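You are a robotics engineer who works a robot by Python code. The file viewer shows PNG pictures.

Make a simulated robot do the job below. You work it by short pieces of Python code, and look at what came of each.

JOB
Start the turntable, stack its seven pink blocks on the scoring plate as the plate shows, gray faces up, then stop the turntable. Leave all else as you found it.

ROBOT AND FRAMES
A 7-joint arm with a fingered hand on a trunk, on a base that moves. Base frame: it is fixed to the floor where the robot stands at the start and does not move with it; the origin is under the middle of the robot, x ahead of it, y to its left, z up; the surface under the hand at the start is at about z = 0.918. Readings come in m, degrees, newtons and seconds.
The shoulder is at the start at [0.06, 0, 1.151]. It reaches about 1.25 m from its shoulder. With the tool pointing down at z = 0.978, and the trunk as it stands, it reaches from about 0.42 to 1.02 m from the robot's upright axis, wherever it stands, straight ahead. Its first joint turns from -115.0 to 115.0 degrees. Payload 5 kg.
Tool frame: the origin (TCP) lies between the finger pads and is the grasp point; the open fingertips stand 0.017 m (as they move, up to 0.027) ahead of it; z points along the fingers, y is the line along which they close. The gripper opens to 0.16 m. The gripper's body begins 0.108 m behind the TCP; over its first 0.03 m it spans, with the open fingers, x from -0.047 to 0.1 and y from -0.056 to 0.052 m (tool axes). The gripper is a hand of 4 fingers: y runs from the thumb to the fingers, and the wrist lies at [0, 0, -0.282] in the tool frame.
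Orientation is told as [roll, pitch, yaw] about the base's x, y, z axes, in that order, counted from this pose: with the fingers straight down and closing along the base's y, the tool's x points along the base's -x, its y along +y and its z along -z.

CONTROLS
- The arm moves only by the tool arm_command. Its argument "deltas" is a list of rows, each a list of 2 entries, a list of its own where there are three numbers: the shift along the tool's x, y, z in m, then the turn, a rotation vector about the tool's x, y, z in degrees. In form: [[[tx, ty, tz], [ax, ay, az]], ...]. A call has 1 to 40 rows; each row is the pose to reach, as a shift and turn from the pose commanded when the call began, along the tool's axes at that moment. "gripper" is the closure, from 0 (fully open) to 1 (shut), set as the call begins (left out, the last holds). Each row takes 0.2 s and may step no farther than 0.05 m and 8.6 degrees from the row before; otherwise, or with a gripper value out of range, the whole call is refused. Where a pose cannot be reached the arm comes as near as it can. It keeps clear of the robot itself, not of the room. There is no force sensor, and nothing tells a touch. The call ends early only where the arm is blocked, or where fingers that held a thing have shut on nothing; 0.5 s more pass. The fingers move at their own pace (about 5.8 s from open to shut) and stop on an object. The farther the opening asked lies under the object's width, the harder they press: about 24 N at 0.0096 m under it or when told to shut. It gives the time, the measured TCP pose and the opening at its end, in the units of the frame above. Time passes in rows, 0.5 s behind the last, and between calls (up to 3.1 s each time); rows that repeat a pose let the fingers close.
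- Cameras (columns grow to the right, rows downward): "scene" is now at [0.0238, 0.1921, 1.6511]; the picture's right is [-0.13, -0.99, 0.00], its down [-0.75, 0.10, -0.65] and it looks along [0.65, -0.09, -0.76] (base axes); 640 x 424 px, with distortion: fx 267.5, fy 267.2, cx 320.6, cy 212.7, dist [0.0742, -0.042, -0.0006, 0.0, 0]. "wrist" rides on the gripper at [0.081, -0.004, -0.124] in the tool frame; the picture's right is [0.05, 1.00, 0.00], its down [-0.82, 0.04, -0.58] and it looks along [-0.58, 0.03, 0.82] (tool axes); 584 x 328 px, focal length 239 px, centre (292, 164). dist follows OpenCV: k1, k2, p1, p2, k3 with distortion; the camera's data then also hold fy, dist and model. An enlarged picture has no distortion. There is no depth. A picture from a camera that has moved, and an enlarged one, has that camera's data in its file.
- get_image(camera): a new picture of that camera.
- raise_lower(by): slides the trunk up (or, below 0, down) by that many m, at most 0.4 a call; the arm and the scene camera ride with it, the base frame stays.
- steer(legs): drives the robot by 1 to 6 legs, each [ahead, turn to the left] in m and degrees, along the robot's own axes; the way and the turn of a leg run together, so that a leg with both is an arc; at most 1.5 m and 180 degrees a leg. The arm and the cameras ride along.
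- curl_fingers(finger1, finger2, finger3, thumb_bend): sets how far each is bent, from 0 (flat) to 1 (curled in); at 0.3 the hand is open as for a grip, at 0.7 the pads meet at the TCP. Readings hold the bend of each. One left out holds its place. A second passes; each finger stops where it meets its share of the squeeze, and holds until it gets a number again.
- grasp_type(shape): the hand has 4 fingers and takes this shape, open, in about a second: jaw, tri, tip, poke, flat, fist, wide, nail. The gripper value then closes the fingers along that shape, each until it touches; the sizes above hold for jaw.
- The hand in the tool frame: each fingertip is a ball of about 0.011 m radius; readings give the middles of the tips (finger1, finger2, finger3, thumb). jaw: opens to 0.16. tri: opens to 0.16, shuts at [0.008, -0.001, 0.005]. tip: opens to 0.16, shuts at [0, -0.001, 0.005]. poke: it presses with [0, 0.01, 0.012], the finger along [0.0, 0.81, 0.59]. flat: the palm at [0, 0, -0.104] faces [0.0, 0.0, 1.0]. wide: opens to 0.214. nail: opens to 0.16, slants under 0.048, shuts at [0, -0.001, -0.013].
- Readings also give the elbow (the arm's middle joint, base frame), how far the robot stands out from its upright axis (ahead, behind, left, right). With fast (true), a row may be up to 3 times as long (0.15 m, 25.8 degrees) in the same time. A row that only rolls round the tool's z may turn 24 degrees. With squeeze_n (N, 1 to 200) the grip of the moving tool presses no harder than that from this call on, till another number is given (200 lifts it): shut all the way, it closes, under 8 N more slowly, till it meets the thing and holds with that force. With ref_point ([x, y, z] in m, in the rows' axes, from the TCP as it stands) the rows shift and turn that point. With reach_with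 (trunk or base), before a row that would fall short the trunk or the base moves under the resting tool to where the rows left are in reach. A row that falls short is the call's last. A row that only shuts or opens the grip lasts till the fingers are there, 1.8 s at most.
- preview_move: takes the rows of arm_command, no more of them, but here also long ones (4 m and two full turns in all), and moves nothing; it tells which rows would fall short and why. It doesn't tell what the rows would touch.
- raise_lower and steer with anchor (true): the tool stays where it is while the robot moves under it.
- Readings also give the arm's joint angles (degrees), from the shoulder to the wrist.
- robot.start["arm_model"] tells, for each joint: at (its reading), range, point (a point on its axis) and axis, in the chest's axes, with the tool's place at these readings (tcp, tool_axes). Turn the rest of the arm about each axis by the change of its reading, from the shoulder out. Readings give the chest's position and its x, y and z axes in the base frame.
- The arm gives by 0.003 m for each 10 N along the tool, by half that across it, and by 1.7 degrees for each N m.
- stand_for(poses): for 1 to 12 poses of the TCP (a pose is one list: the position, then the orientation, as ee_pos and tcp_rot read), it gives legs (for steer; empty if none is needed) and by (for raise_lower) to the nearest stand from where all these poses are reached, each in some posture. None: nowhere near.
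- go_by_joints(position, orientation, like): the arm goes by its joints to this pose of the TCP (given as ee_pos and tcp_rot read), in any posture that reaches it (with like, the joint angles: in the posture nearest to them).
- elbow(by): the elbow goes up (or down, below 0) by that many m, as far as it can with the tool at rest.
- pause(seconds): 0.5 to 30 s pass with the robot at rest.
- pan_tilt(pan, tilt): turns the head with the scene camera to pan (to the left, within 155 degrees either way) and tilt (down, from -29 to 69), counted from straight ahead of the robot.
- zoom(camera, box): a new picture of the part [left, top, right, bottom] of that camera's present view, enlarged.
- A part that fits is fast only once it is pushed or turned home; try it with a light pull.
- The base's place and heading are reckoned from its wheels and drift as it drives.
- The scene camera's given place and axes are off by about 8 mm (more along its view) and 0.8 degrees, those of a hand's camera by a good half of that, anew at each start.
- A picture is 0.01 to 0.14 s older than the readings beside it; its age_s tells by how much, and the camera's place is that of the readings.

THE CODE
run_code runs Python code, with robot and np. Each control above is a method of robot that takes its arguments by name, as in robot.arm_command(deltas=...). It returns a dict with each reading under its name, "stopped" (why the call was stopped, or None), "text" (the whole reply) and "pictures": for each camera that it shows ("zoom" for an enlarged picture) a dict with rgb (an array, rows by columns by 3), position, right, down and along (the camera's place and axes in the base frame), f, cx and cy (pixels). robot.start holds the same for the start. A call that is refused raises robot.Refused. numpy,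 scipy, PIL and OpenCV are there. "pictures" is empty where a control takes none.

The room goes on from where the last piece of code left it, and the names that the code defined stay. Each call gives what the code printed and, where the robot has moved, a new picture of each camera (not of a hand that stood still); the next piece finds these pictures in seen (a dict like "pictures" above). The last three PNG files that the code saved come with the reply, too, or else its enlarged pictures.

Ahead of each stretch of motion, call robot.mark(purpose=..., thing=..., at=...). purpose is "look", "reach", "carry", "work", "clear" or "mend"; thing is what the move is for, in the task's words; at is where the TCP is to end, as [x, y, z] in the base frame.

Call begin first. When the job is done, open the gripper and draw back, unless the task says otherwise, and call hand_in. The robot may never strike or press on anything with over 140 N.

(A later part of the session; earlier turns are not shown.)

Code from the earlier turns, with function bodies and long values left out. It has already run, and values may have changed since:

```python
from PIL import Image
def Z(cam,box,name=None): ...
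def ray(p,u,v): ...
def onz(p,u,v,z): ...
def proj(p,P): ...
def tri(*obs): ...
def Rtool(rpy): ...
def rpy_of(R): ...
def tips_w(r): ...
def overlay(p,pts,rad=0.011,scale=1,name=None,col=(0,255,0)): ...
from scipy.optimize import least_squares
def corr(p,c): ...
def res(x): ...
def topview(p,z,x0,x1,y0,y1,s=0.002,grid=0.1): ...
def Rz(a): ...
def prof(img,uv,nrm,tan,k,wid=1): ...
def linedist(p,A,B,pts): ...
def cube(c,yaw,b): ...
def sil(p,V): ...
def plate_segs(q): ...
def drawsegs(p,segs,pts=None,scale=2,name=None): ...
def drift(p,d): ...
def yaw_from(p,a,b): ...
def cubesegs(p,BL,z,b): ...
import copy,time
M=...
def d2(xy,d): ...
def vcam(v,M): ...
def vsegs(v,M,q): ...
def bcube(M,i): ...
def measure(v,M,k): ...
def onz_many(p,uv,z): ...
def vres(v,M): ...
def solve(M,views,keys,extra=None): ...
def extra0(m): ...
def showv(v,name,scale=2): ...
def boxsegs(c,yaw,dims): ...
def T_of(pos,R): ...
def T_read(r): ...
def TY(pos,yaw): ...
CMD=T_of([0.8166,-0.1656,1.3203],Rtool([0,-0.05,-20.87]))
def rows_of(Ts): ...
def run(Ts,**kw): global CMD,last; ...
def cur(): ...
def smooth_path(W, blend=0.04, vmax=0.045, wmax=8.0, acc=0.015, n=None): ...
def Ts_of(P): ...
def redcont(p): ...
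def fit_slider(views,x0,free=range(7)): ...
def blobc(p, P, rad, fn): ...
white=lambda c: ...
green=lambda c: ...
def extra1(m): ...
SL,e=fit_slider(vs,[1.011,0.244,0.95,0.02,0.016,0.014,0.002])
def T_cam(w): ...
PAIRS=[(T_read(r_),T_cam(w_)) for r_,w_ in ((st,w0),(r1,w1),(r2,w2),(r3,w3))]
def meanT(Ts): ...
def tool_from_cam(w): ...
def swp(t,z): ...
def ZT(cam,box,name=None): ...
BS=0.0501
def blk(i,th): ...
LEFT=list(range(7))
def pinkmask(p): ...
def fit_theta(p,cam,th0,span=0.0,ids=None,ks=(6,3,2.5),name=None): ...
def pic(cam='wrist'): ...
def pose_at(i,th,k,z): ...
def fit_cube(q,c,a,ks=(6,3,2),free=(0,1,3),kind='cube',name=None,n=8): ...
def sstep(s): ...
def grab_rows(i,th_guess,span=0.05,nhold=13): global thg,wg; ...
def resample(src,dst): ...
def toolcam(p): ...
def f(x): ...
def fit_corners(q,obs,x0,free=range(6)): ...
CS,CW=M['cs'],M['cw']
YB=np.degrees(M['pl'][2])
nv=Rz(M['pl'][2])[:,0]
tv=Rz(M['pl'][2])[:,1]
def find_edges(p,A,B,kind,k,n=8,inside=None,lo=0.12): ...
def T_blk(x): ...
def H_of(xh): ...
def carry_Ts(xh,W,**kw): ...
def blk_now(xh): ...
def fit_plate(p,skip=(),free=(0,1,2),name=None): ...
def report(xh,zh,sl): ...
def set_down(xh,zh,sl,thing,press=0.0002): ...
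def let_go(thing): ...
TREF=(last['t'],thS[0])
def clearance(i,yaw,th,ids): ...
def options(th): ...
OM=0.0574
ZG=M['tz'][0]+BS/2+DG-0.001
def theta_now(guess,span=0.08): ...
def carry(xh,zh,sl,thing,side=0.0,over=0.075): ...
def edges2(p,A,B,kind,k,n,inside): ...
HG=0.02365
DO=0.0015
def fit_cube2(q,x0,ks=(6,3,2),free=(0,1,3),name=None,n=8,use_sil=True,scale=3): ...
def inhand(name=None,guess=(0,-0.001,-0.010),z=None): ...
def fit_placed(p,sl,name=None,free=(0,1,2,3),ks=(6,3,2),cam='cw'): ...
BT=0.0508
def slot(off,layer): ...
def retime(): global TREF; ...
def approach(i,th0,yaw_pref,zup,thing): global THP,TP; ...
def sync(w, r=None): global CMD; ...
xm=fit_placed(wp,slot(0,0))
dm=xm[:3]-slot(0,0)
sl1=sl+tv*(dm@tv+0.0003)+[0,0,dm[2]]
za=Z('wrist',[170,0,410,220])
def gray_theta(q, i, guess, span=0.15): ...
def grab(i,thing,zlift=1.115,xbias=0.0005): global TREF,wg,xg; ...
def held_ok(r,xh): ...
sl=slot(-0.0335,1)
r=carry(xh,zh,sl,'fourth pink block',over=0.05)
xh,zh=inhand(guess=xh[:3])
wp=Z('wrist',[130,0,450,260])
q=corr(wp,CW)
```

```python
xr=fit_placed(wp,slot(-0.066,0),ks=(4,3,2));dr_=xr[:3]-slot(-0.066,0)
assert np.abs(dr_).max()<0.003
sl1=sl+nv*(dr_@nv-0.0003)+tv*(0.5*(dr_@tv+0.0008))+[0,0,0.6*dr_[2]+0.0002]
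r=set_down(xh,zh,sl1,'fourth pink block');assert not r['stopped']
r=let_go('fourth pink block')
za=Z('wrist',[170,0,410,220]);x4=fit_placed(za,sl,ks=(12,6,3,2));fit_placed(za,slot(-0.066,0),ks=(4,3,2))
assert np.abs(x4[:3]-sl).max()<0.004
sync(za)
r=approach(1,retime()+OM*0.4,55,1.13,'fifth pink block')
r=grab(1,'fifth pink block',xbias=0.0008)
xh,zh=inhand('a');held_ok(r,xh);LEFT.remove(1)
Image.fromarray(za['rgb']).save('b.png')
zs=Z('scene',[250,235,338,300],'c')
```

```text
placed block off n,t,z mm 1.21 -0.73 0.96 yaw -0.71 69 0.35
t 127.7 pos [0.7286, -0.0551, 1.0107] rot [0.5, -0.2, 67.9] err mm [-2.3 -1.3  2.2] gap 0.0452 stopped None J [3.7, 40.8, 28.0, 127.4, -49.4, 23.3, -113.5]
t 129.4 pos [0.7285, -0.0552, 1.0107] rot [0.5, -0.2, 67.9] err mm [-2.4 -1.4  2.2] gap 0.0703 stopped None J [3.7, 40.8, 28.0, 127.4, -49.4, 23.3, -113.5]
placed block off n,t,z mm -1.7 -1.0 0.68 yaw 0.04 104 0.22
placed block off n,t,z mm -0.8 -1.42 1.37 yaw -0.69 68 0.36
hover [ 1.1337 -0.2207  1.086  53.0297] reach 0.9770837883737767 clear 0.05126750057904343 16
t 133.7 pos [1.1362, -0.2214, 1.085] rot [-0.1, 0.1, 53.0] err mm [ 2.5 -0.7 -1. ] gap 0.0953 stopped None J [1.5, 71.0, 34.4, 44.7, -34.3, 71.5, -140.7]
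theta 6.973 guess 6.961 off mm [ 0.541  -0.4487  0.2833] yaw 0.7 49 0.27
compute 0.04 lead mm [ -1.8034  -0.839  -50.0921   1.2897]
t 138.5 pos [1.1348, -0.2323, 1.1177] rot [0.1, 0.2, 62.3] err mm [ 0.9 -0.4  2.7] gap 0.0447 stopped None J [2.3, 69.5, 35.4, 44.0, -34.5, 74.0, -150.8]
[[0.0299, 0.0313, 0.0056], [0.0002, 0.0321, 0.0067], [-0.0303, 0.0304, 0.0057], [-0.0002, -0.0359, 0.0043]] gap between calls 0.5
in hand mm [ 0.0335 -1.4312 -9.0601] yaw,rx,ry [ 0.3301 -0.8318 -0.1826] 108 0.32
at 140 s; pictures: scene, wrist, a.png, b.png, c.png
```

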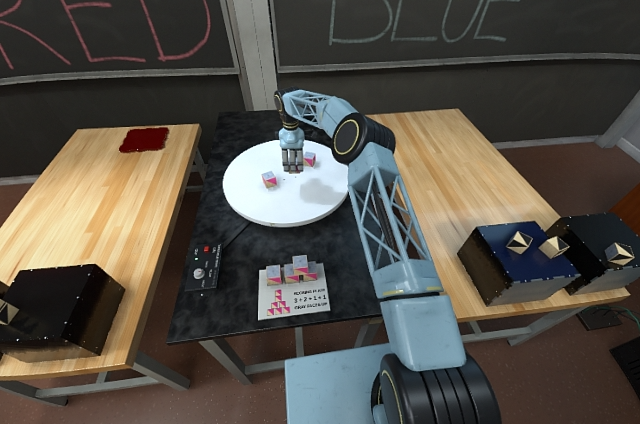

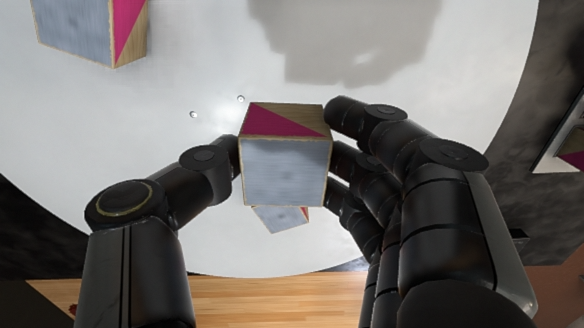

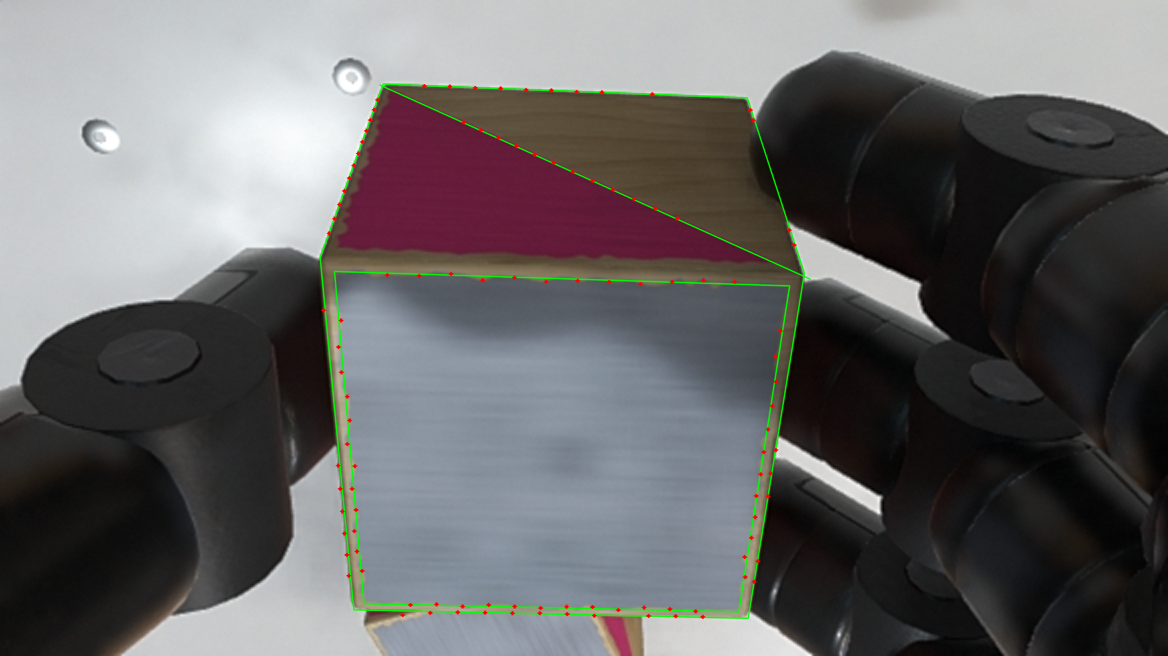

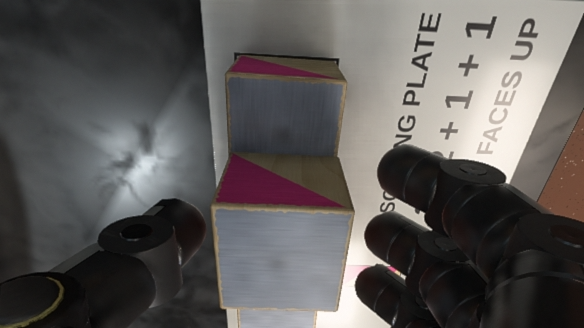

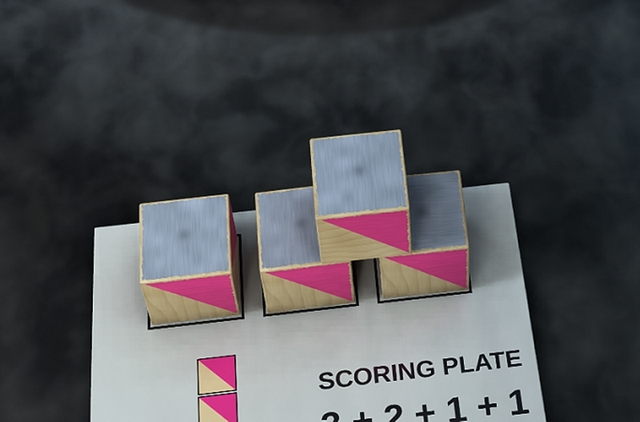

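```python
for o,l in((.066,0),(0,0),(-.066,0),(-.033,1)): fit_placed(zs,slot(o,l),free=(0,1,3),ks=(4,3),cam='cs')
sl=slot(0.033,1)
r=carry(xh,zh,sl,'fifth pink block',side=0.003);assert not r['stopped']
xh,zh=inhand(guess=xh[:3]);report(xh,zh,sl)
wp=Z('wrist',[130,0,450,260]);xn=fit_placed(wp,slot(-0.033,1),name='a')
```

```text
placed block off n,t,z mm 0.5 -0.08 0.0 yaw 0.19 50 0.12
placed block off n,t,z mm -0.44 -0.08 0.0 yaw 0.59 35 0.11
placed block off n,t,z mm 0.15 -1.25 0.0 yaw -0.87 33 0.14
placed block off n,t,z mm -0.75 -1.59 0.0 yaw -0.04 50 0.13
t 145.1 pos [0.7556, 0.009, 1.0181] rot [0.6, 0.1, 67.6] err mm [-1.4 -1.5  0.6] gap 0.0442 stopped None J [-2.6, 41.8, 29.6, 123.3, -46.2, 26.9, -109.9]
20 [[0.0299, 0.0313, 0.0056], [0.0002, 0.0321, 0.0067], [-0.0303, 0.0304, 0.0057], [-0.0002, -0.0359, 0.0043]]
in hand mm [-0.0093 -1.4183 -9.0718] yaw,rx,ry [ 0.3738 -0.8654 -0.0949] 109 0.32
block off slot n,t,z mm -1.32 -0.53 7.96 yaw 0.16 tilt n,t [-0.3117 -0.0786]
placed block off n,t,z mm -0.52 -2.66 0.32 yaw 0.08 54 0.27
at 146 s; pictures: scene, wrist, a.png
```

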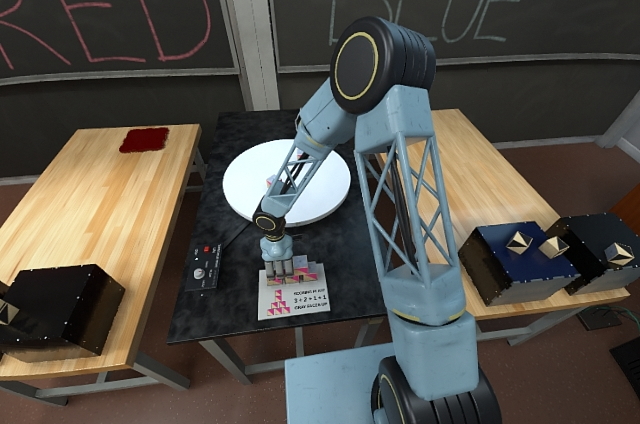

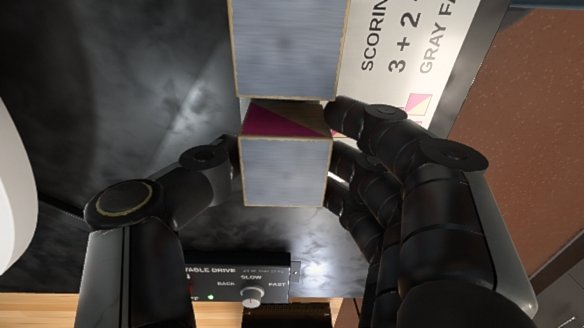

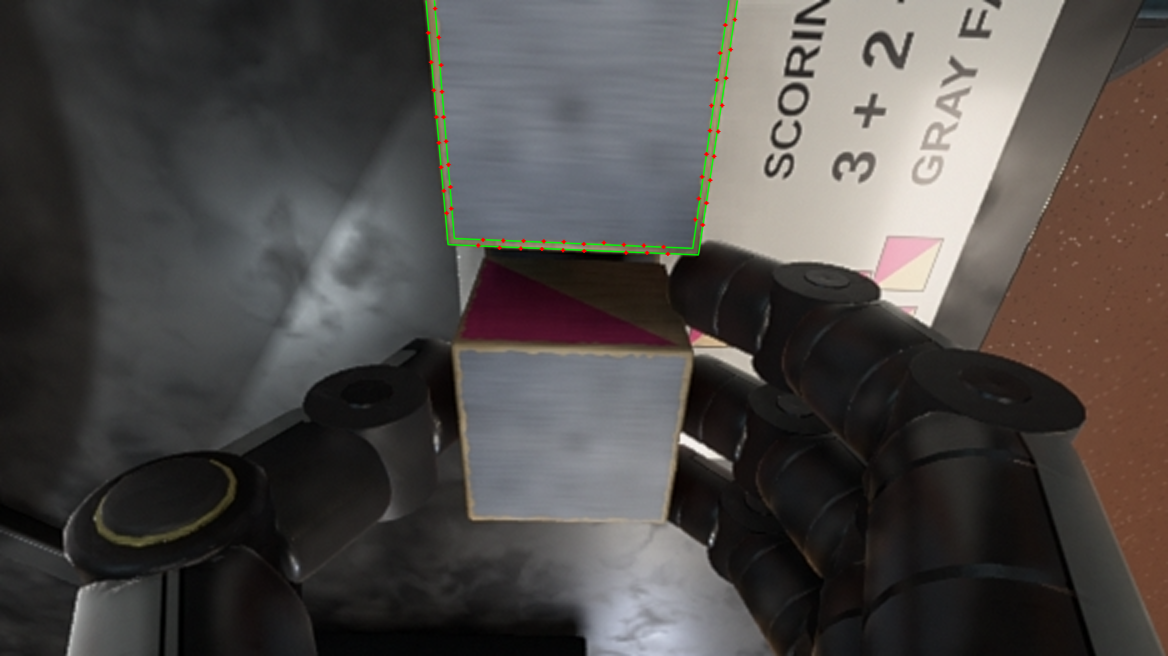

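```python
sl1=sl+nv*0.0001-tv*0.002+[0,0,0.0003]
r=set_down(xh,zh,sl1,'fifth pink block');assert not r['stopped']
r=let_go('fifth pink block')
za=Z('wrist',[170,0,410,220]);x5=fit_placed(za,sl,ks=(12,6,3,2));xn=fit_placed(za,slot(-0.033,1),ks=(8,4,2))
assert np.abs(x5[:3]-sl).max()<0.005
sync(za)
r=approach(0,retime()+OM*0.4,50,1.13,'sixth pink block')
r=grab(0,'sixth pink block',xbias=0.0006)
xh,zh=inhand('a');held_ok(r,xh);LEFT.remove(0)
zs=Z('scene',[250,235,338,300],'c')
for o,l in((.033,1),(-.033,1)): fit_placed(zs,slot(o,l),free=(0,1,3),ks=(5,3),cam='cs')
```

```text
t 148.1 pos [0.7557, 0.0066, 1.0114] rot [1.1, 0.6, 67.6] err mm [0.4 0.8 1.8] gap 0.0442 stopped None J [-2.8, 42.8, 29.2, 122.8, -46.4, 27.2, -109.9]
t 149.7 pos [0.7555, 0.0066, 1.0111] rot [1.1, 0.7, 67.6] err mm [0.2 0.8 1.5] gap 0.0706 stopped None J [-2.8, 42.8, 29.3, 122.7, -46.4, 27.3, -110.0]
placed block off n,t,z mm 0.45 -1.4 0.21 yaw 0.2 103 0.3
placed block off n,t,z mm 0.2 -2.11 0.53 yaw 0.06 47 0.32
hover [ 1.1225 -0.1731  1.086  46.9246] reach 0.957910501256592 clear 0.11828849960284137 15
t 153.7 pos [1.1221, -0.1728, 1.0878] rot [0.1, -0.2, 46.9] err mm [-0.4  0.3  1.8] gap 0.0952 stopped None J [0.1, 67.3, 32.8, 52.6, -32.5, 67.4, -130.3]
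theta 8.121 guess 8.109 off mm [ 1.2136 -1.7508  0.7622] yaw 1.13 52 0.29
compute 0.08 lead mm [  1.0593  -1.143  -52.5688   1.5045]
t 158.5 pos [1.117, -0.1872, 1.1175] rot [0.1, 0.3, 56.5] err mm [0.4 0.2 2.5] gap 0.0445 stopped None J [1.5, 65.5, 34.1, 52.9, -33.1, 69.7, -140.4]
[[0.0297, 0.0308, 0.0061], [-0.0003, 0.0321, 0.0071], [-0.0299, 0.0308, 0.0066], [0.0004, -0.0356, 0.0044]] gap between calls 0.5
in hand mm [-0.058  -1.4645 -9.2441] yaw,rx,ry [-0.2787 -0.2822 -0.122 ] 112 0.29
placed block off n,t,z mm -0.48 -0.89 0.0 yaw 0.19 50 0.17
placed block off n,t,z mm -0.76 -1.58 0.0 yaw -0.04 50 0.14
at 160 s; pictures: scene, wrist, a.png, c.png
```

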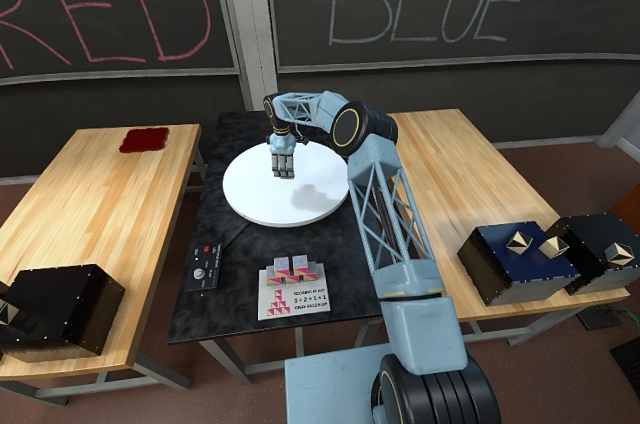

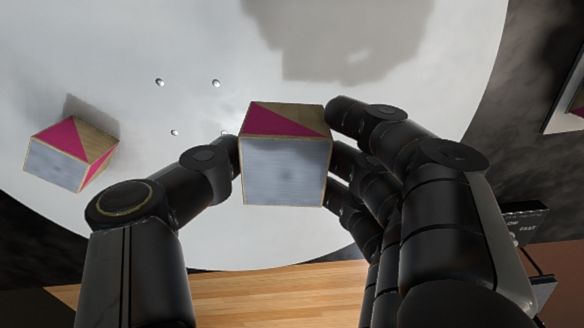

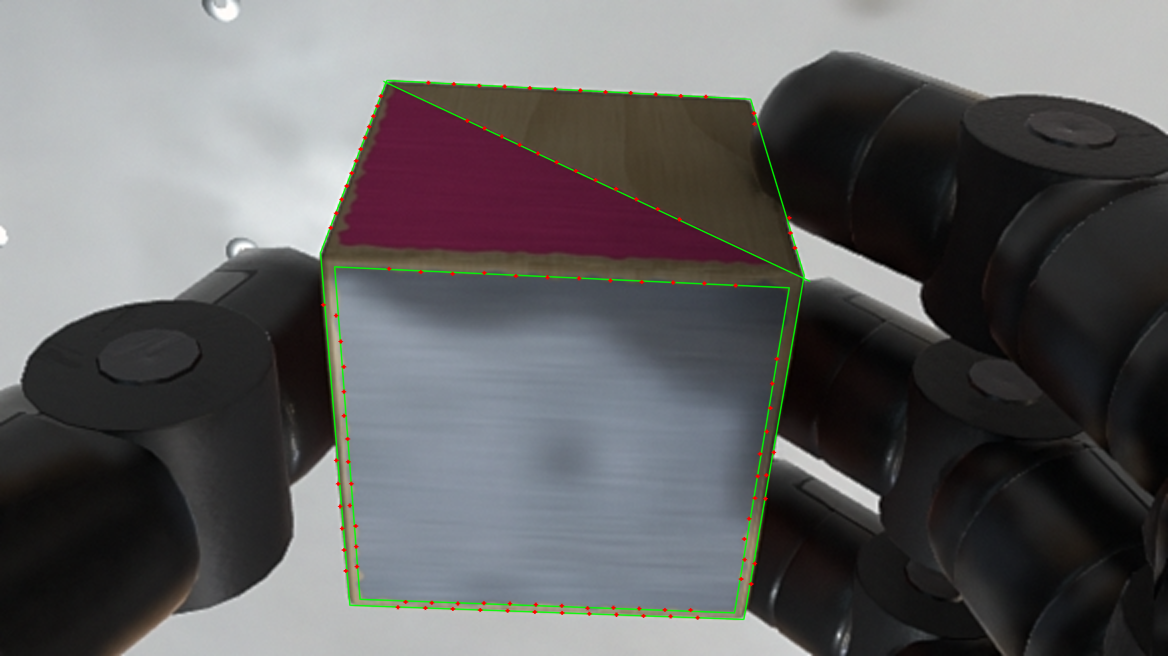

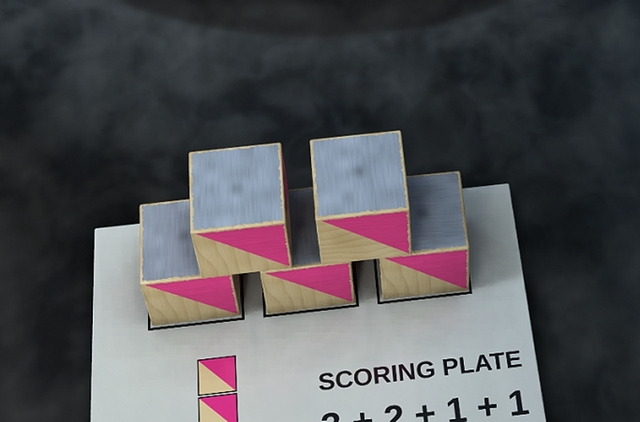

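```python
sl=slot(-0.001,2)
r=carry(xh,zh,sl,'sixth pink block',over=0.037);assert not r['stopped']
xh,zh=inhand(guess=xh[:3]);report(xh,zh,sl)
wp=Z('wrist',[130,0,450,260]);xn=fit_placed(wp,slot(-0.033,1),name='a',ks=(5,3,2))
```

```text
t 164.5 pos [0.7427, -0.0262, 1.0693] rot [0.2, 0.0, 68.4] err mm [-0.3 -2.5  0.8] gap 0.0445 stopped None J [5.4, 35.8, 34.7, 126.2, -41.6, 29.9, -117.7]
18 [[0.0297, 0.0308, 0.0061], [-0.0003, 0.0321, 0.0071], [-0.0299, 0.0308, 0.0066], [0.0004, -0.0356, 0.0044]]
in hand mm [-0.1314 -1.4514 -9.1523] yaw,rx,ry [-0.1689 -0.3464 -0.0709] 109 0.31
block off slot n,t,z mm -0.21 -1.83 8.94 yaw 0.33 tilt n,t [-0.1303 -0.1877]
placed block off n,t,z mm -0.17 -0.84 1.08 yaw 0.22 68 0.26
at 166 s; pictures: scene, wrist, a.png
```

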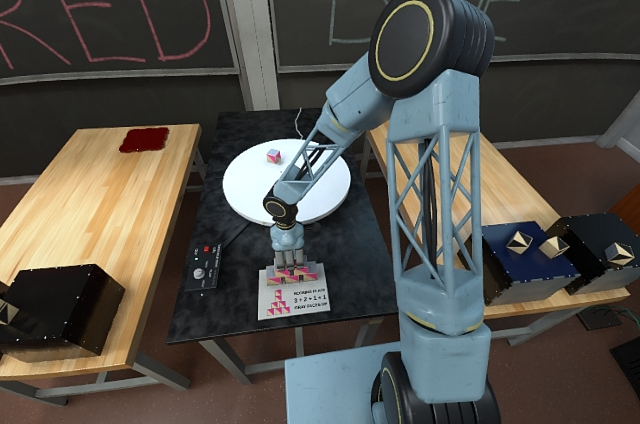

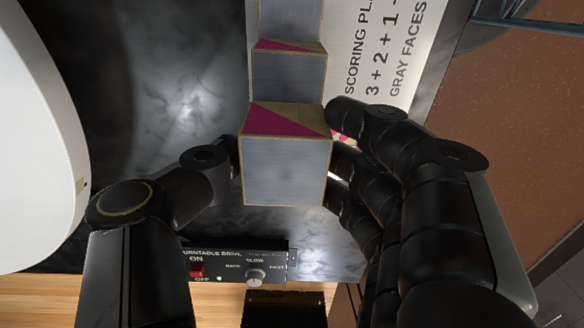

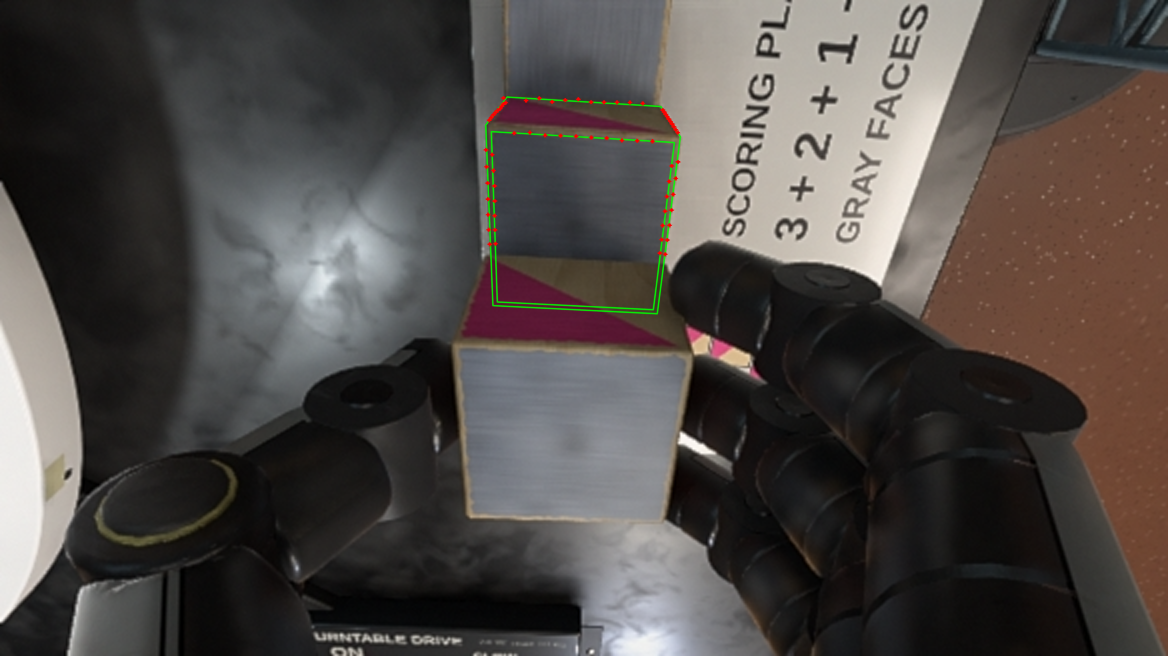

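```python
sl1=sl+nv*0.0002+tv*0.0008+[0,0,0.0007]
r=set_down(xh,zh,sl1,'sixth pink block');assert not r['stopped']
r=let_go('sixth pink block')
za=Z('wrist',[170,0,410,220]);x6=fit_placed(za,sl,ks=(12,6,3,2));xn=fit_placed(za,slot(-0.033,1),ks=(5,3,2))
assert np.abs(x6[:3]-sl).max()<0.005
sync(za)
TH_LAST=10.73
r=approach(3,TH_LAST-OM*(0.2*15+1.67),60,1.16,'seventh pink block')
zs=Z('scene',[250,228,338,296],'c')
for o,l in((0,2),): fit_placed(zs,slot(o,l),free=(0,1,3),ks=(5,3),cam='cs')
print('theta now',retime())
```

```text
t 167.1 pos [0.7417, -0.0237, 1.0626] rot [0.3, 0.4, 67.8] err mm [-1.8 -0.7  1.7] gap 0.0445 stopped None J [3.8, 36.5, 33.5, 125.9, -42.4, 29.7, -116.0]
t 168.8 pos [0.7422, -0.0234, 1.0611] rot [0.2, 0.4, 67.8] err mm [-1.3 -0.4  0.2] gap 0.0701 stopped None J [3.7, 36.6, 33.3, 125.9, -42.6, 29.6, -115.9]
placed block off n,t,z mm 1.04 -0.23 0.25 yaw -0.12 108 0.24
placed block off n,t,z mm 1.5 -1.81 0.78 yaw -0.02 69 0.28
hover [ 1.1486 -0.1074  1.086  58.444 ] reach 0.976480583628538 clear 1.0 15
t 173.1 pos [1.1455, -0.1055, 1.087] rot [0.3, -0.1, 58.4] err mm [-3.1  1.9  1. ] gap 0.0951 stopped None J [-5.2, 70.5, 34.6, 45.9, -34.3, 71.1, -138.6]
placed block off n,t,z mm -1.11 -1.08 0.0 yaw -0.31 50 0.13
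theta now 9.222360682278733
at 174 s; pictures: scene, wrist, c.png
```

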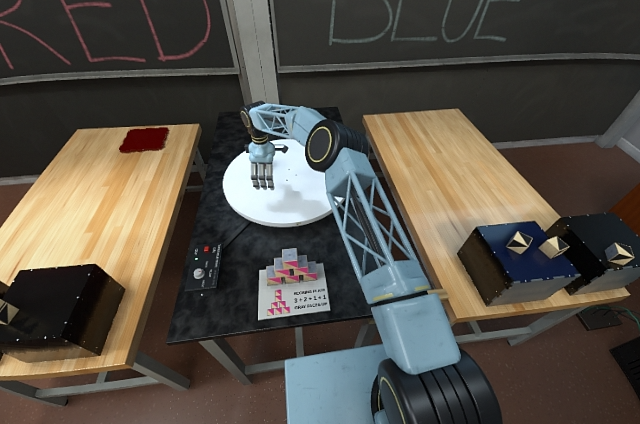

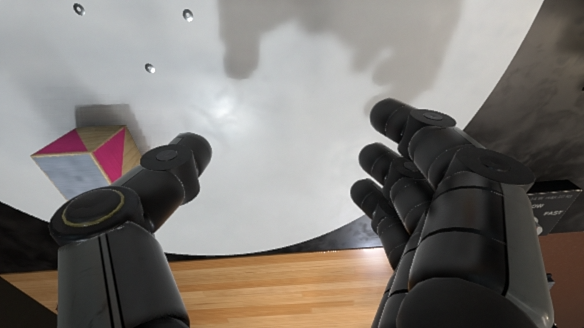

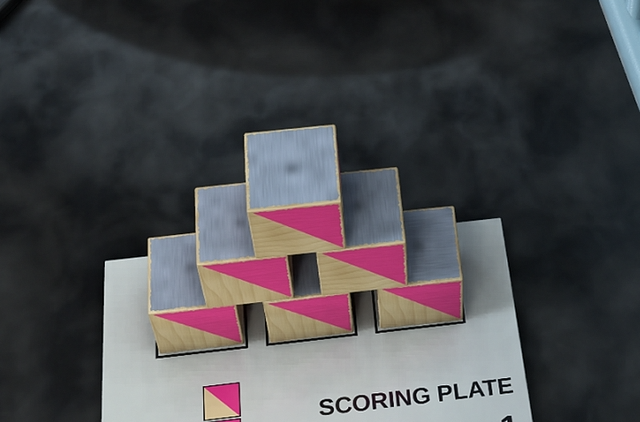

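```python
t_go=TREF[0]+(TH_LAST-OM*1.17-TREF[1]-0.012)/OM
last=robot.pause(seconds=18.0);print(last['t'],t_go)
last=robot.pause(seconds=float(max(0.5,t_go-last['t']-0.3)));print(last['t'])
r=grab(3,'seventh pink block',xbias=0.0006,zlift=1.10)
xh,zh=inhand('b');held_ok(r,xh);LEFT.remove(3)
sl=slot(-0.001,3)
r=carry(xh,zh,sl,'seventh pink block',over=0.03);assert not r['stopped']
xh,zh=inhand(guess=xh[:3]);report(xh,zh,sl)
wp=Z('wrist',[170,0,410,220]);xn=fit_placed(wp,slot(-0.033,1),name='a',ks=(5,3,2))
```

```text
195.3 197.9864341066423
197.9
theta 10.653 guess 10.646 off mm [-0.4519 -0.4012  1.2846] yaw 2.01 56 0.3
compute 0.06 lead mm [  3.9784   0.4458 -51.5805   0.7033]
t 202.8 pos [1.1342, -0.1145, 1.101] rot [-0.4, 0.0, 67.6] err mm [0.5 0.9 1. ] gap 0.0434 stopped None J [-3.2, 67.7, 35.5, 50.8, -35.1, 69.6, -146.7]
[[0.0303, 0.0305, 0.0075], [-0.0003, 0.0321, 0.0073], [-0.0296, 0.0298, 0.0061], [-0.0007, -0.0372, 0.0041]] gap between calls 0.6
in hand mm [-1.116  -1.9437 -9.2777] yaw,rx,ry [-0.0545  0.1476 -0.4067] 116 0.3
t 207.3 pos [0.7406, -0.0212, 1.1232] rot [0.2, 0.5, 67.6] err mm [-2.3  1.2  3.9] gap 0.0434 stopped None J [8.9, 30.8, 39.9, 125.9, -35.6, 35.3, -121.4]
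17 [[0.0303, 0.0305, 0.0075], [-0.0003, 0.0321, 0.0073], [-0.0296, 0.0298, 0.0061], [-0.0002, -0.0365, 0.0043]]
in hand mm [-1.179  -1.9143 -9.1934] yaw,rx,ry [ 0.1258  0.1786 -0.3798] 113 0.34
block off slot n,t,z mm -2.52 -1.02 11.58 yaw -0.1 tilt n,t [0.1645 0.0898]
placed block off n,t,z mm -0.15 -1.97 2.74 yaw -0.02 79 0.41
at 208 s; pictures: scene, wrist, b.png, a.png
```

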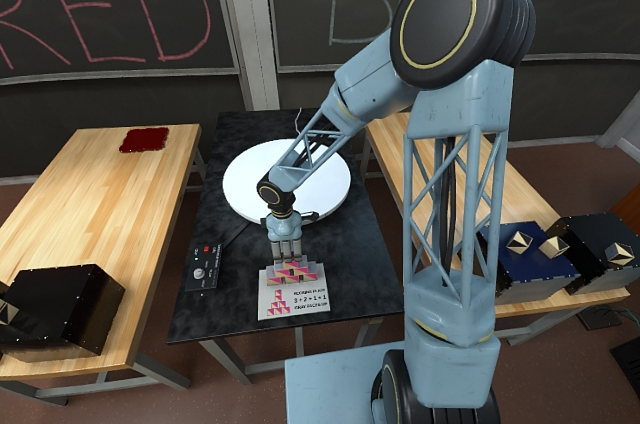

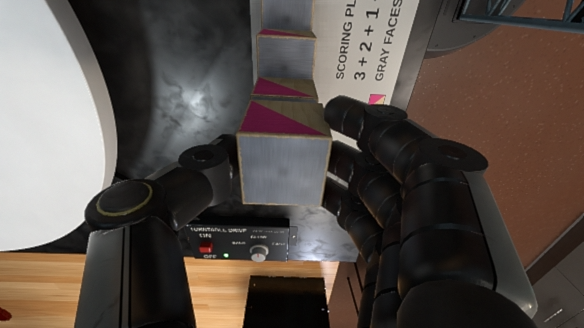

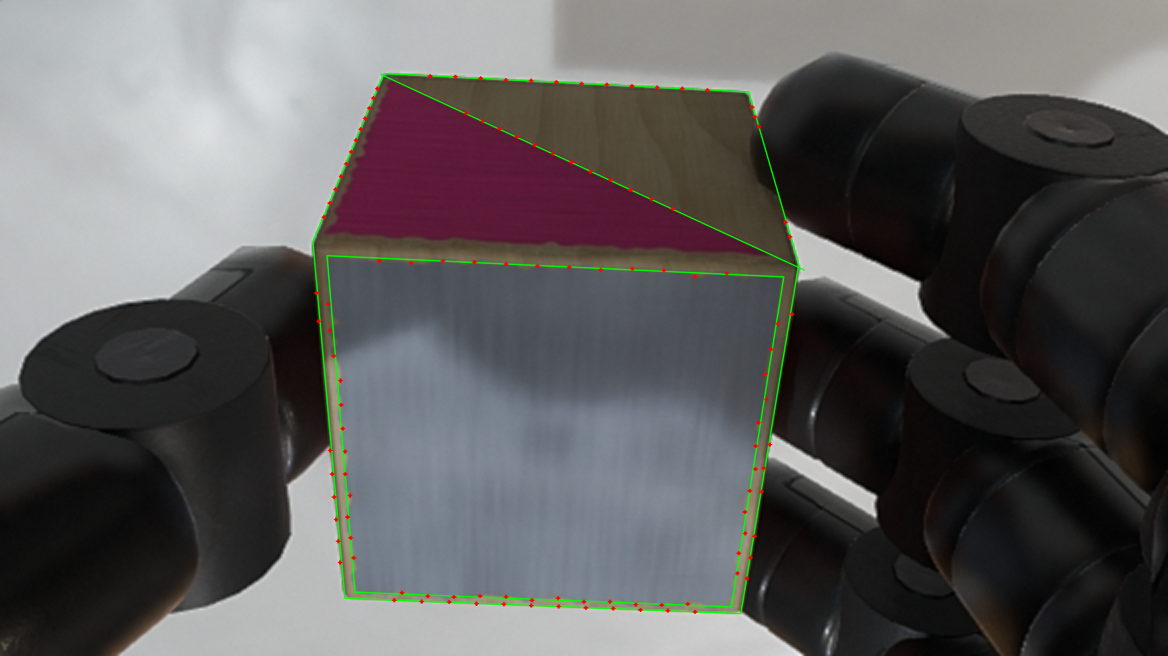

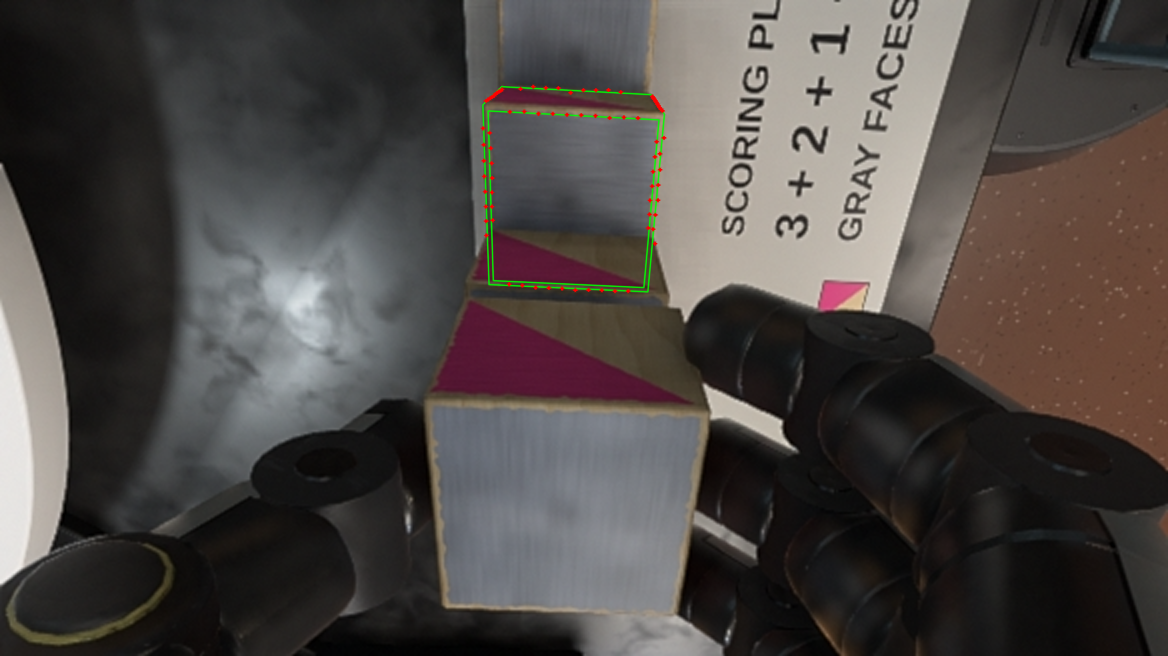

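```python
wq=Z('wrist',[210,25,370,115]);q=corr(wq,CW)
s6_=slot(-0.001,2)
def fit_face(q,c,free=(0,1,2)):
    x=np.array(c,float)
    def feats(x):
        h=BS/2;P=lambda n,t,z:x+nv*n+tv*t+np.array([0,0,z]);g=h+0.0003
        return [(P(h,-h,-h),P(h,-h,h),'any',x),(P(-h,-h,-h),P(-h,-h,h),'any',x),(P(h,-h,-h),P(-h,-h,-h),'any',x),
                (P(HG,-HG,g),P(-HG,-HG,g),'gray',P(0,0,g)),(P(-g,-g,g+DO),P(g,-g,-g+DO),'diag',P(g/2,-g,g/2))]
    for k in (8,4,3):
        ob=[np.array(find_edges(q,A,B,kd,k,n=12,inside=ins) if kd=='any' else edges2(q,A,B,kd,k,12,ins)).reshape(-1,2) for A,B,kd,ins in feats(x)]
        s=least_squares(lambda y:np.concatenate([linedist(q,f[0],f[1],e) for f,e in zip(feats(y),ob)]),x,loss='cauchy',x_scale=0.001);x=s.x
    drawsegs(q,feats(x),np.concatenate(ob),name='a');d=x-c
    print('face off n,t,z',d@nv*1e3,d@tv*1e3,d[2]*1e3,[len(e) for e in ob],np.median(np.abs(s.fun)));return x
c6=fit_face(q,s6_);report(xh,wq,sl)
```

```text
face off n,t,z -0.7474992081779819 -0.4190399541906834 0.9313614843584617 [12, 12, 12, 5, 12] 0.10971810528223735
block off slot n,t,z mm -2.4 -0.98 11.68 yaw -0.1 tilt n,t [0.1602 0.0892]
at 210 s; pictures: a.png
```

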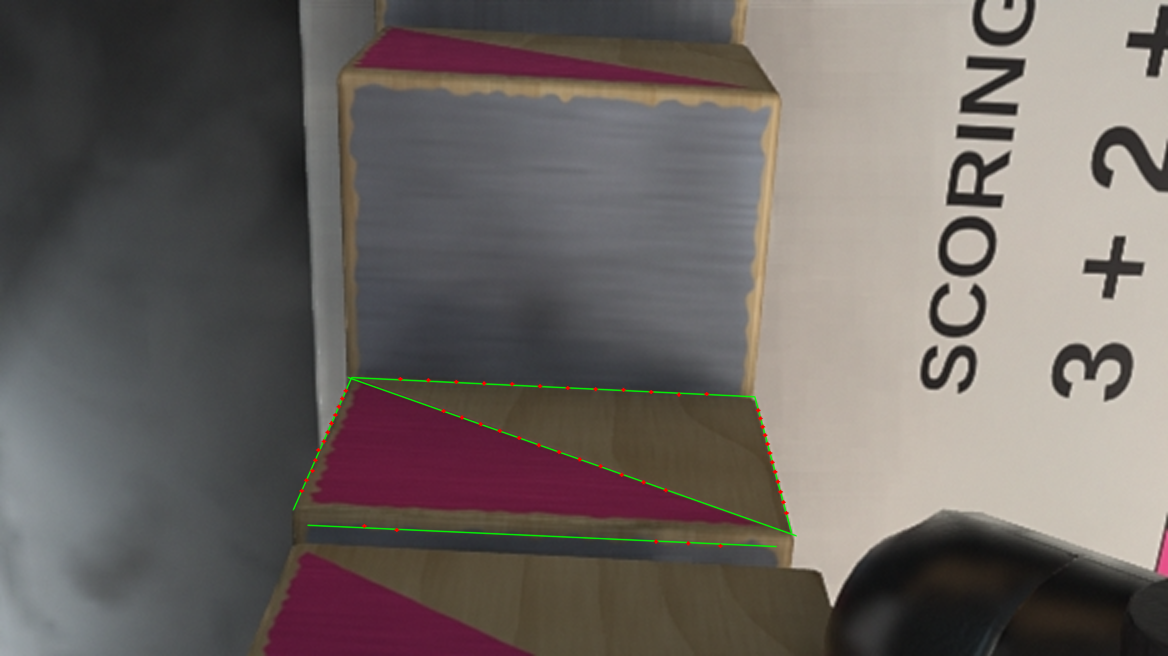

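```python
sl1=c6+[0,0,BT]+nv*0.0003
r=set_down(xh,wq,sl1,'seventh pink block');assert not r['stopped']
r=let_go('seventh pink block')
za=Z('wrist',[170,0,410,220],'b');x7=fit_placed(za,sl,ks=(12,6,3,2))
assert np.abs(x7[:3]-sl).max()<0.005
sync(za);c0=cur();up=c0.copy();up[2]=1.215
SLON=SL[:3]-tv*0.020
def swq(t,z): p=SLON+tv*t;return np.r_[p[:2],z,YB]
T_START=-0.008-0.013-0.007+0.0575
P=smooth_path([c0,up,swq(T_START,1.13),swq(T_START,1.01)],blend=[0.055,0.08]);print(P)
robot.mark(purpose='reach',thing='turntable switch',at=[float(a) for a in swq(T_START,0.962)[:3]])
r=run(Ts_of(P),gripper=0.44);print(r['fingertips'])
zsw=Z('wrist',[170,60,330,150]);Wq=corr(zsw,CW);SW=SLON+[0,0,0.005]
S2_,e=fit_slider([Wq],np.r_[SLON,SL[3:]],free=(0,1,2));print(S2_,e,(S2_[:3]-SL[:3])@tv,(S2_[:3]-SL[:3])@nv)
S2b,e=fit_slider([Wq],np.r_[SLON,SL[3:]],free=(0,1));print(S2b,e,(S2b[:3]-SL[:3])@tv,(S2b[:3]-SL[:3])@nv)
drawsegs(Wq,boxsegs(S2b[:3],M['pl'][2],SL[3:6]),proj(Wq,M['pts'].reshape(3,3)),name='a');
```

```text
t 212.1 pos [0.7431, -0.0212, 1.1128] rot [0.1, 0.5, 67.6] err mm [0.8 1.4 0.8] gap 0.0435 stopped None J [7.9, 31.9, 38.7, 125.7, -36.9, 34.4, -120.3]
t 213.8 pos [0.7434, -0.0213, 1.111] rot [0.1, 0.5, 67.6] err mm [ 1.1  1.3 -1. ] gap 0.0699 stopped None J [7.9, 32.0, 38.6, 125.7, -37.0, 34.3, -120.3]
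placed block off n,t,z mm 0.37 0.42 0.96 yaw 0.09 93 0.21
[[  0.7433  -0.0218   1.1184  67.6735]
 [  0.7433  -0.0218   1.1407  67.6735]
 [  0.7443  -0.0208   1.1779  67.3394]
 [  0.7622  -0.0028   1.2069  61.4215]
 [  0.7862   0.0214   1.2016  53.4694]
 [  0.8103   0.0456   1.194   45.5173]
 [  0.8343   0.0698   1.1865  37.5652]
 [  0.8583   0.094    1.179   29.6131]
 [  0.8824   0.1182   1.1715  21.661 ]
 [  0.9064   0.1424   1.164   13.7089]
 [  0.9304   0.1666   1.1564   5.7568]
 [  0.9545   0.1908   1.1489  -2.1953]
 [  0.9785   0.215    1.1408 -10.1474]
 [  1.0018   0.2385   1.118  -17.8636]
 [  1.0135   0.2502   1.077  -21.7253]
 [  1.0149   0.2517   1.0398 -22.2106]
 [  1.0149   0.2517   1.0175 -22.2106]
 [  1.0149   0.2517   1.01   -22.2106]]
t 218.4 pos [1.0156, 0.252, 1.0118] rot [-0.3, -0.2, -22.2] err mm [0.7 0.3 1.8] gap 0.0888 stopped None J [-33.0, 62.5, 17.2, 68.3, -19.9, 52.1, -35.0]
[[0.0301, 0.0556, 0.0064], [-0.0001, 0.0551, 0.0077], [-0.0302, 0.0556, 0.0059], [-0.0001, -0.0571, 0.0035]]
[1.005  0.2246 0.9515 0.022  0.0158 0.014  0.0022] 0.35538937647603125 -0.019322501742652678 0.0009979553668362216
[1.0048 0.2248 0.9519 0.022  0.0158 0.014  0.0022] 0.38651553052456167 -0.01925900318784562 0.0008192051897837208
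at 219 s; pictures: scene, wrist, b.png, a.png
```

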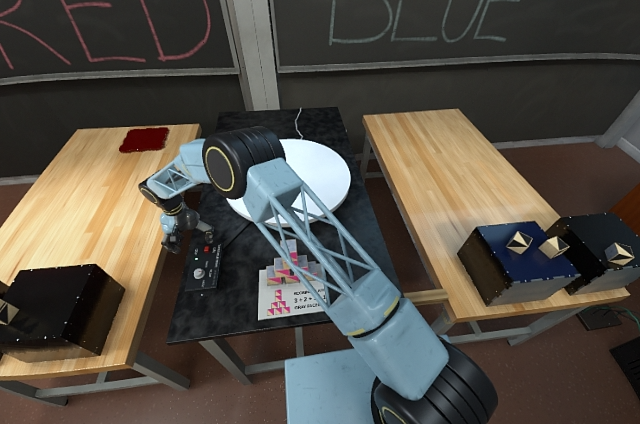

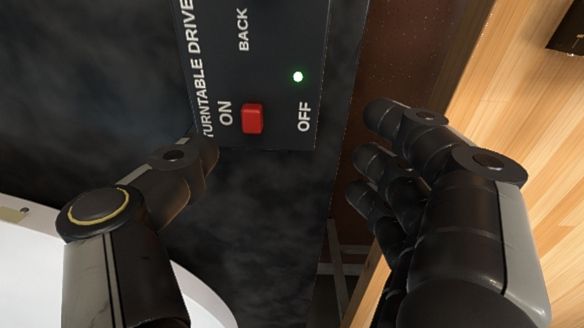

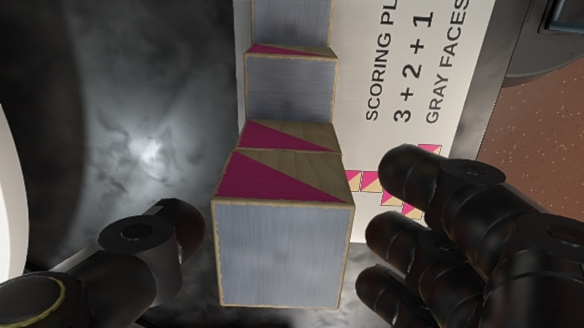

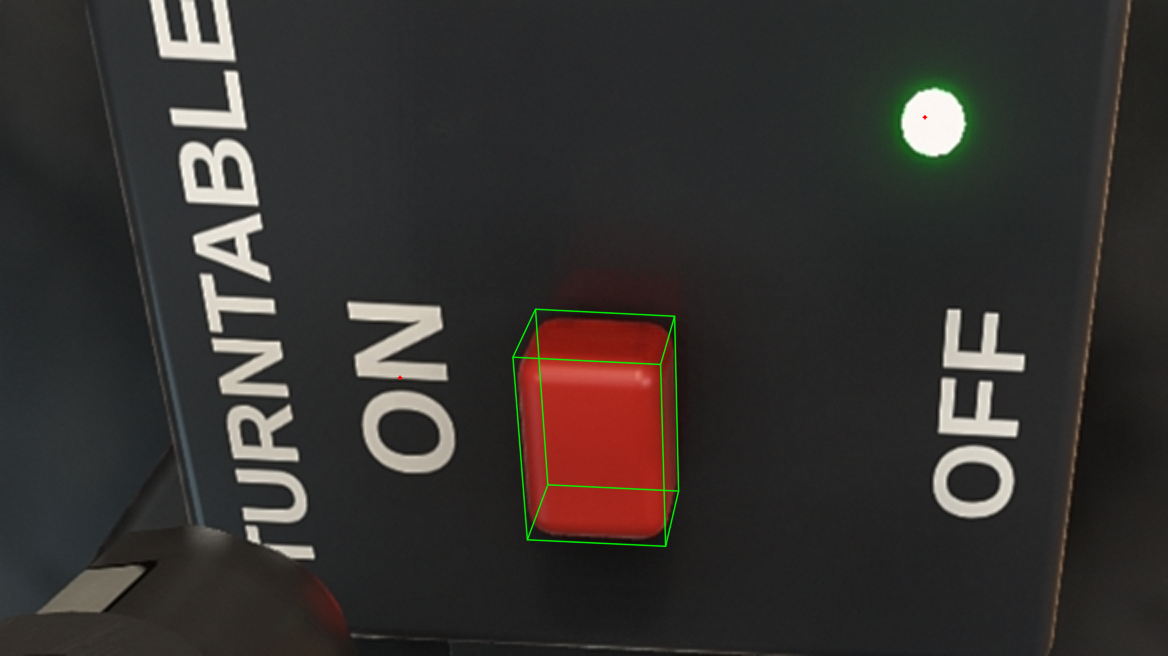

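```python
sync(zsw);SLON=S2_[:3].copy()
P=np.vstack([smooth_path([cur(),swq(0.030,0.9618)],acc=0.008),[swq(t,0.9616) for t in(0.033,0.038,0.043,0.048,0.053,0.0565,0.058)]])
robot.mark(purpose='work',thing='turntable switch',at=[float(a) for a in P[-1,:3]])
r=run(Ts_of(P));print(r['fingertips'])
zsw2=Z('wrist',[170,85,350,195]);Wq=corr(zsw2,CW);SW=SL[:3]+[0,0,0.005]
S3,e=fit_slider([Wq],SL,free=(0,1,2));print(S3,e,(S3[:3]-SL[:3])@tv)
drawsegs(Wq,boxsegs(SL[:3],M['pl'][2],SL[3:6]),proj(Wq,M['pts'].reshape(3,3)),name='a');
```

```text
t 222.3 pos [1.025, 0.2777, 0.9636] rot [0.1, 0.4, -22.2] err mm [-1.9 -0.6  2. ] gap 0.0898 stopped None J [-34.9, 68.3, 17.1, 62.5, -19.9, 51.9, -34.8]
[[0.0301, 0.0556, 0.0064], [-0.0001, 0.0551, 0.0077], [-0.0302, 0.0556, 0.0059], [-0.0001, -0.0571, 0.0035]]
[1.0105 0.2432 0.9537 0.022  0.0158 0.014  0.0022] 3.4898004678783794 -5.379315640340349e-05
at 222 s; pictures: scene, wrist, a.png
```

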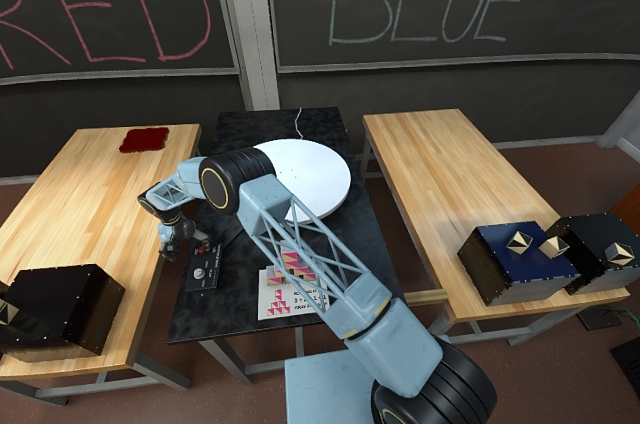

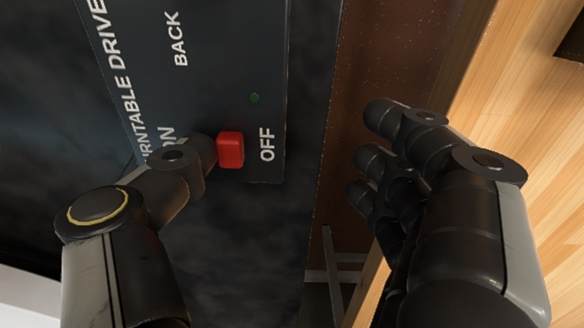

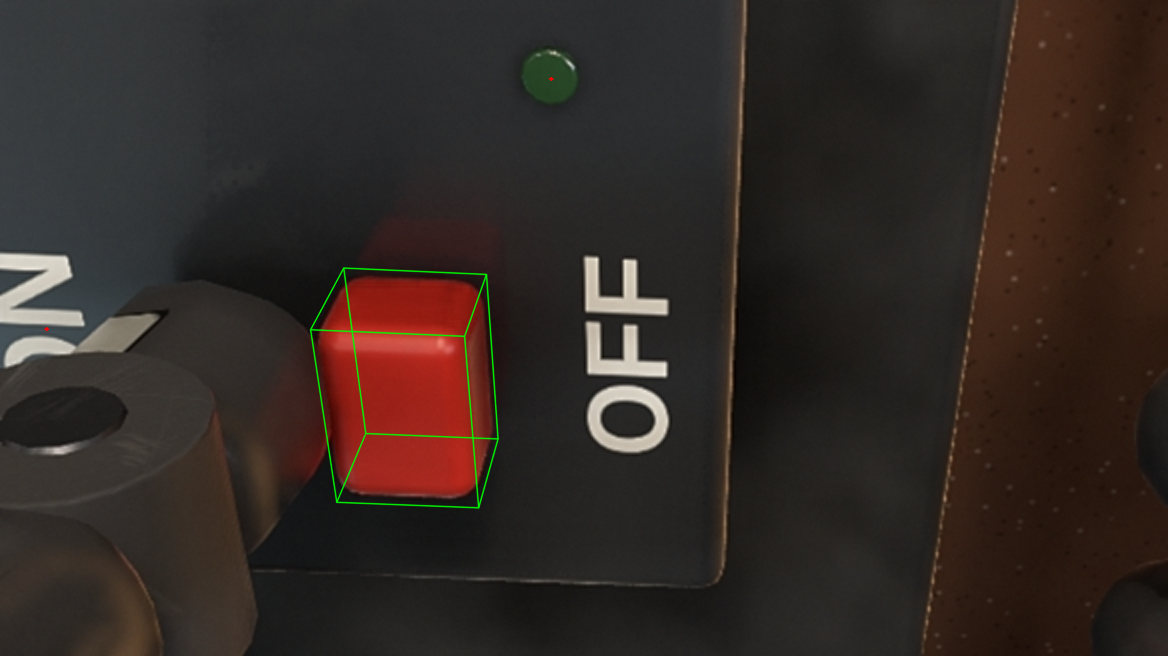

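```python
end=np.array([0.86,0.13,1.27,YB])
P=smooth_path([cur(),swq(0.054,0.972),swq(0.052,1.08),end],blend=[0.01,0.06],n=13)
robot.mark(purpose='clear',thing='turntable switch',at=[float(a) for a in end[:3]])
r=run(Ts_of(P),gripper=0.0)
ta=Z('scene',[218,135,356,230])
zs=Z('scene',[235,228,355,324],'a');zb=Z('scene',[180,228,230,300],'b')
zs_=Z('scene',[250,226,338,296])
for o,l in((.066,0),(0,0),(-.066,0),(.033,1),(-.033,1),(0,3)):
    try: fit_placed(zs_,slot(o,l),free=(0,1,3),ks=(5,3),cam='cs')
    except Exception as ex: print(o,l,'not visible')
robot.pause(seconds=2.0)
tb=Z('scene',[218,135,356,230])
Image.fromarray(np.vstack([ta['rgb'],tb['rgb']])).save('c.png')
```

```text
t 225.3 pos [0.8597, 0.1259, 1.2695] rot [0.2, 0.3, -22.1] err mm [-0.3 -4.1 -0.5] gap 0.1597 stopped None J [-19.1, 27.0, 23.0, 100.2, -12.0, 55.2, -42.1]
placed block off n,t,z mm 0.43 -0.18 0.0 yaw 0.08 33 0.07
placed block off n,t,z mm -0.2 0.4 0.0 yaw 0.8 13 0.03
placed block off n,t,z mm 0.18 -1.37 0.0 yaw -0.92 33 0.11
placed block off n,t,z mm -0.51 -1.02 0.0 yaw 0.09 32 0.09
placed block off n,t,z mm -0.73 -1.56 0.0 yaw 0.04 34 0.08
placed block off n,t,z mm 0.03 -0.96 0.0 yaw -0.21 50 0.17
at 227 s; pictures: scene, wrist, a.png, b.png, c.png
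```

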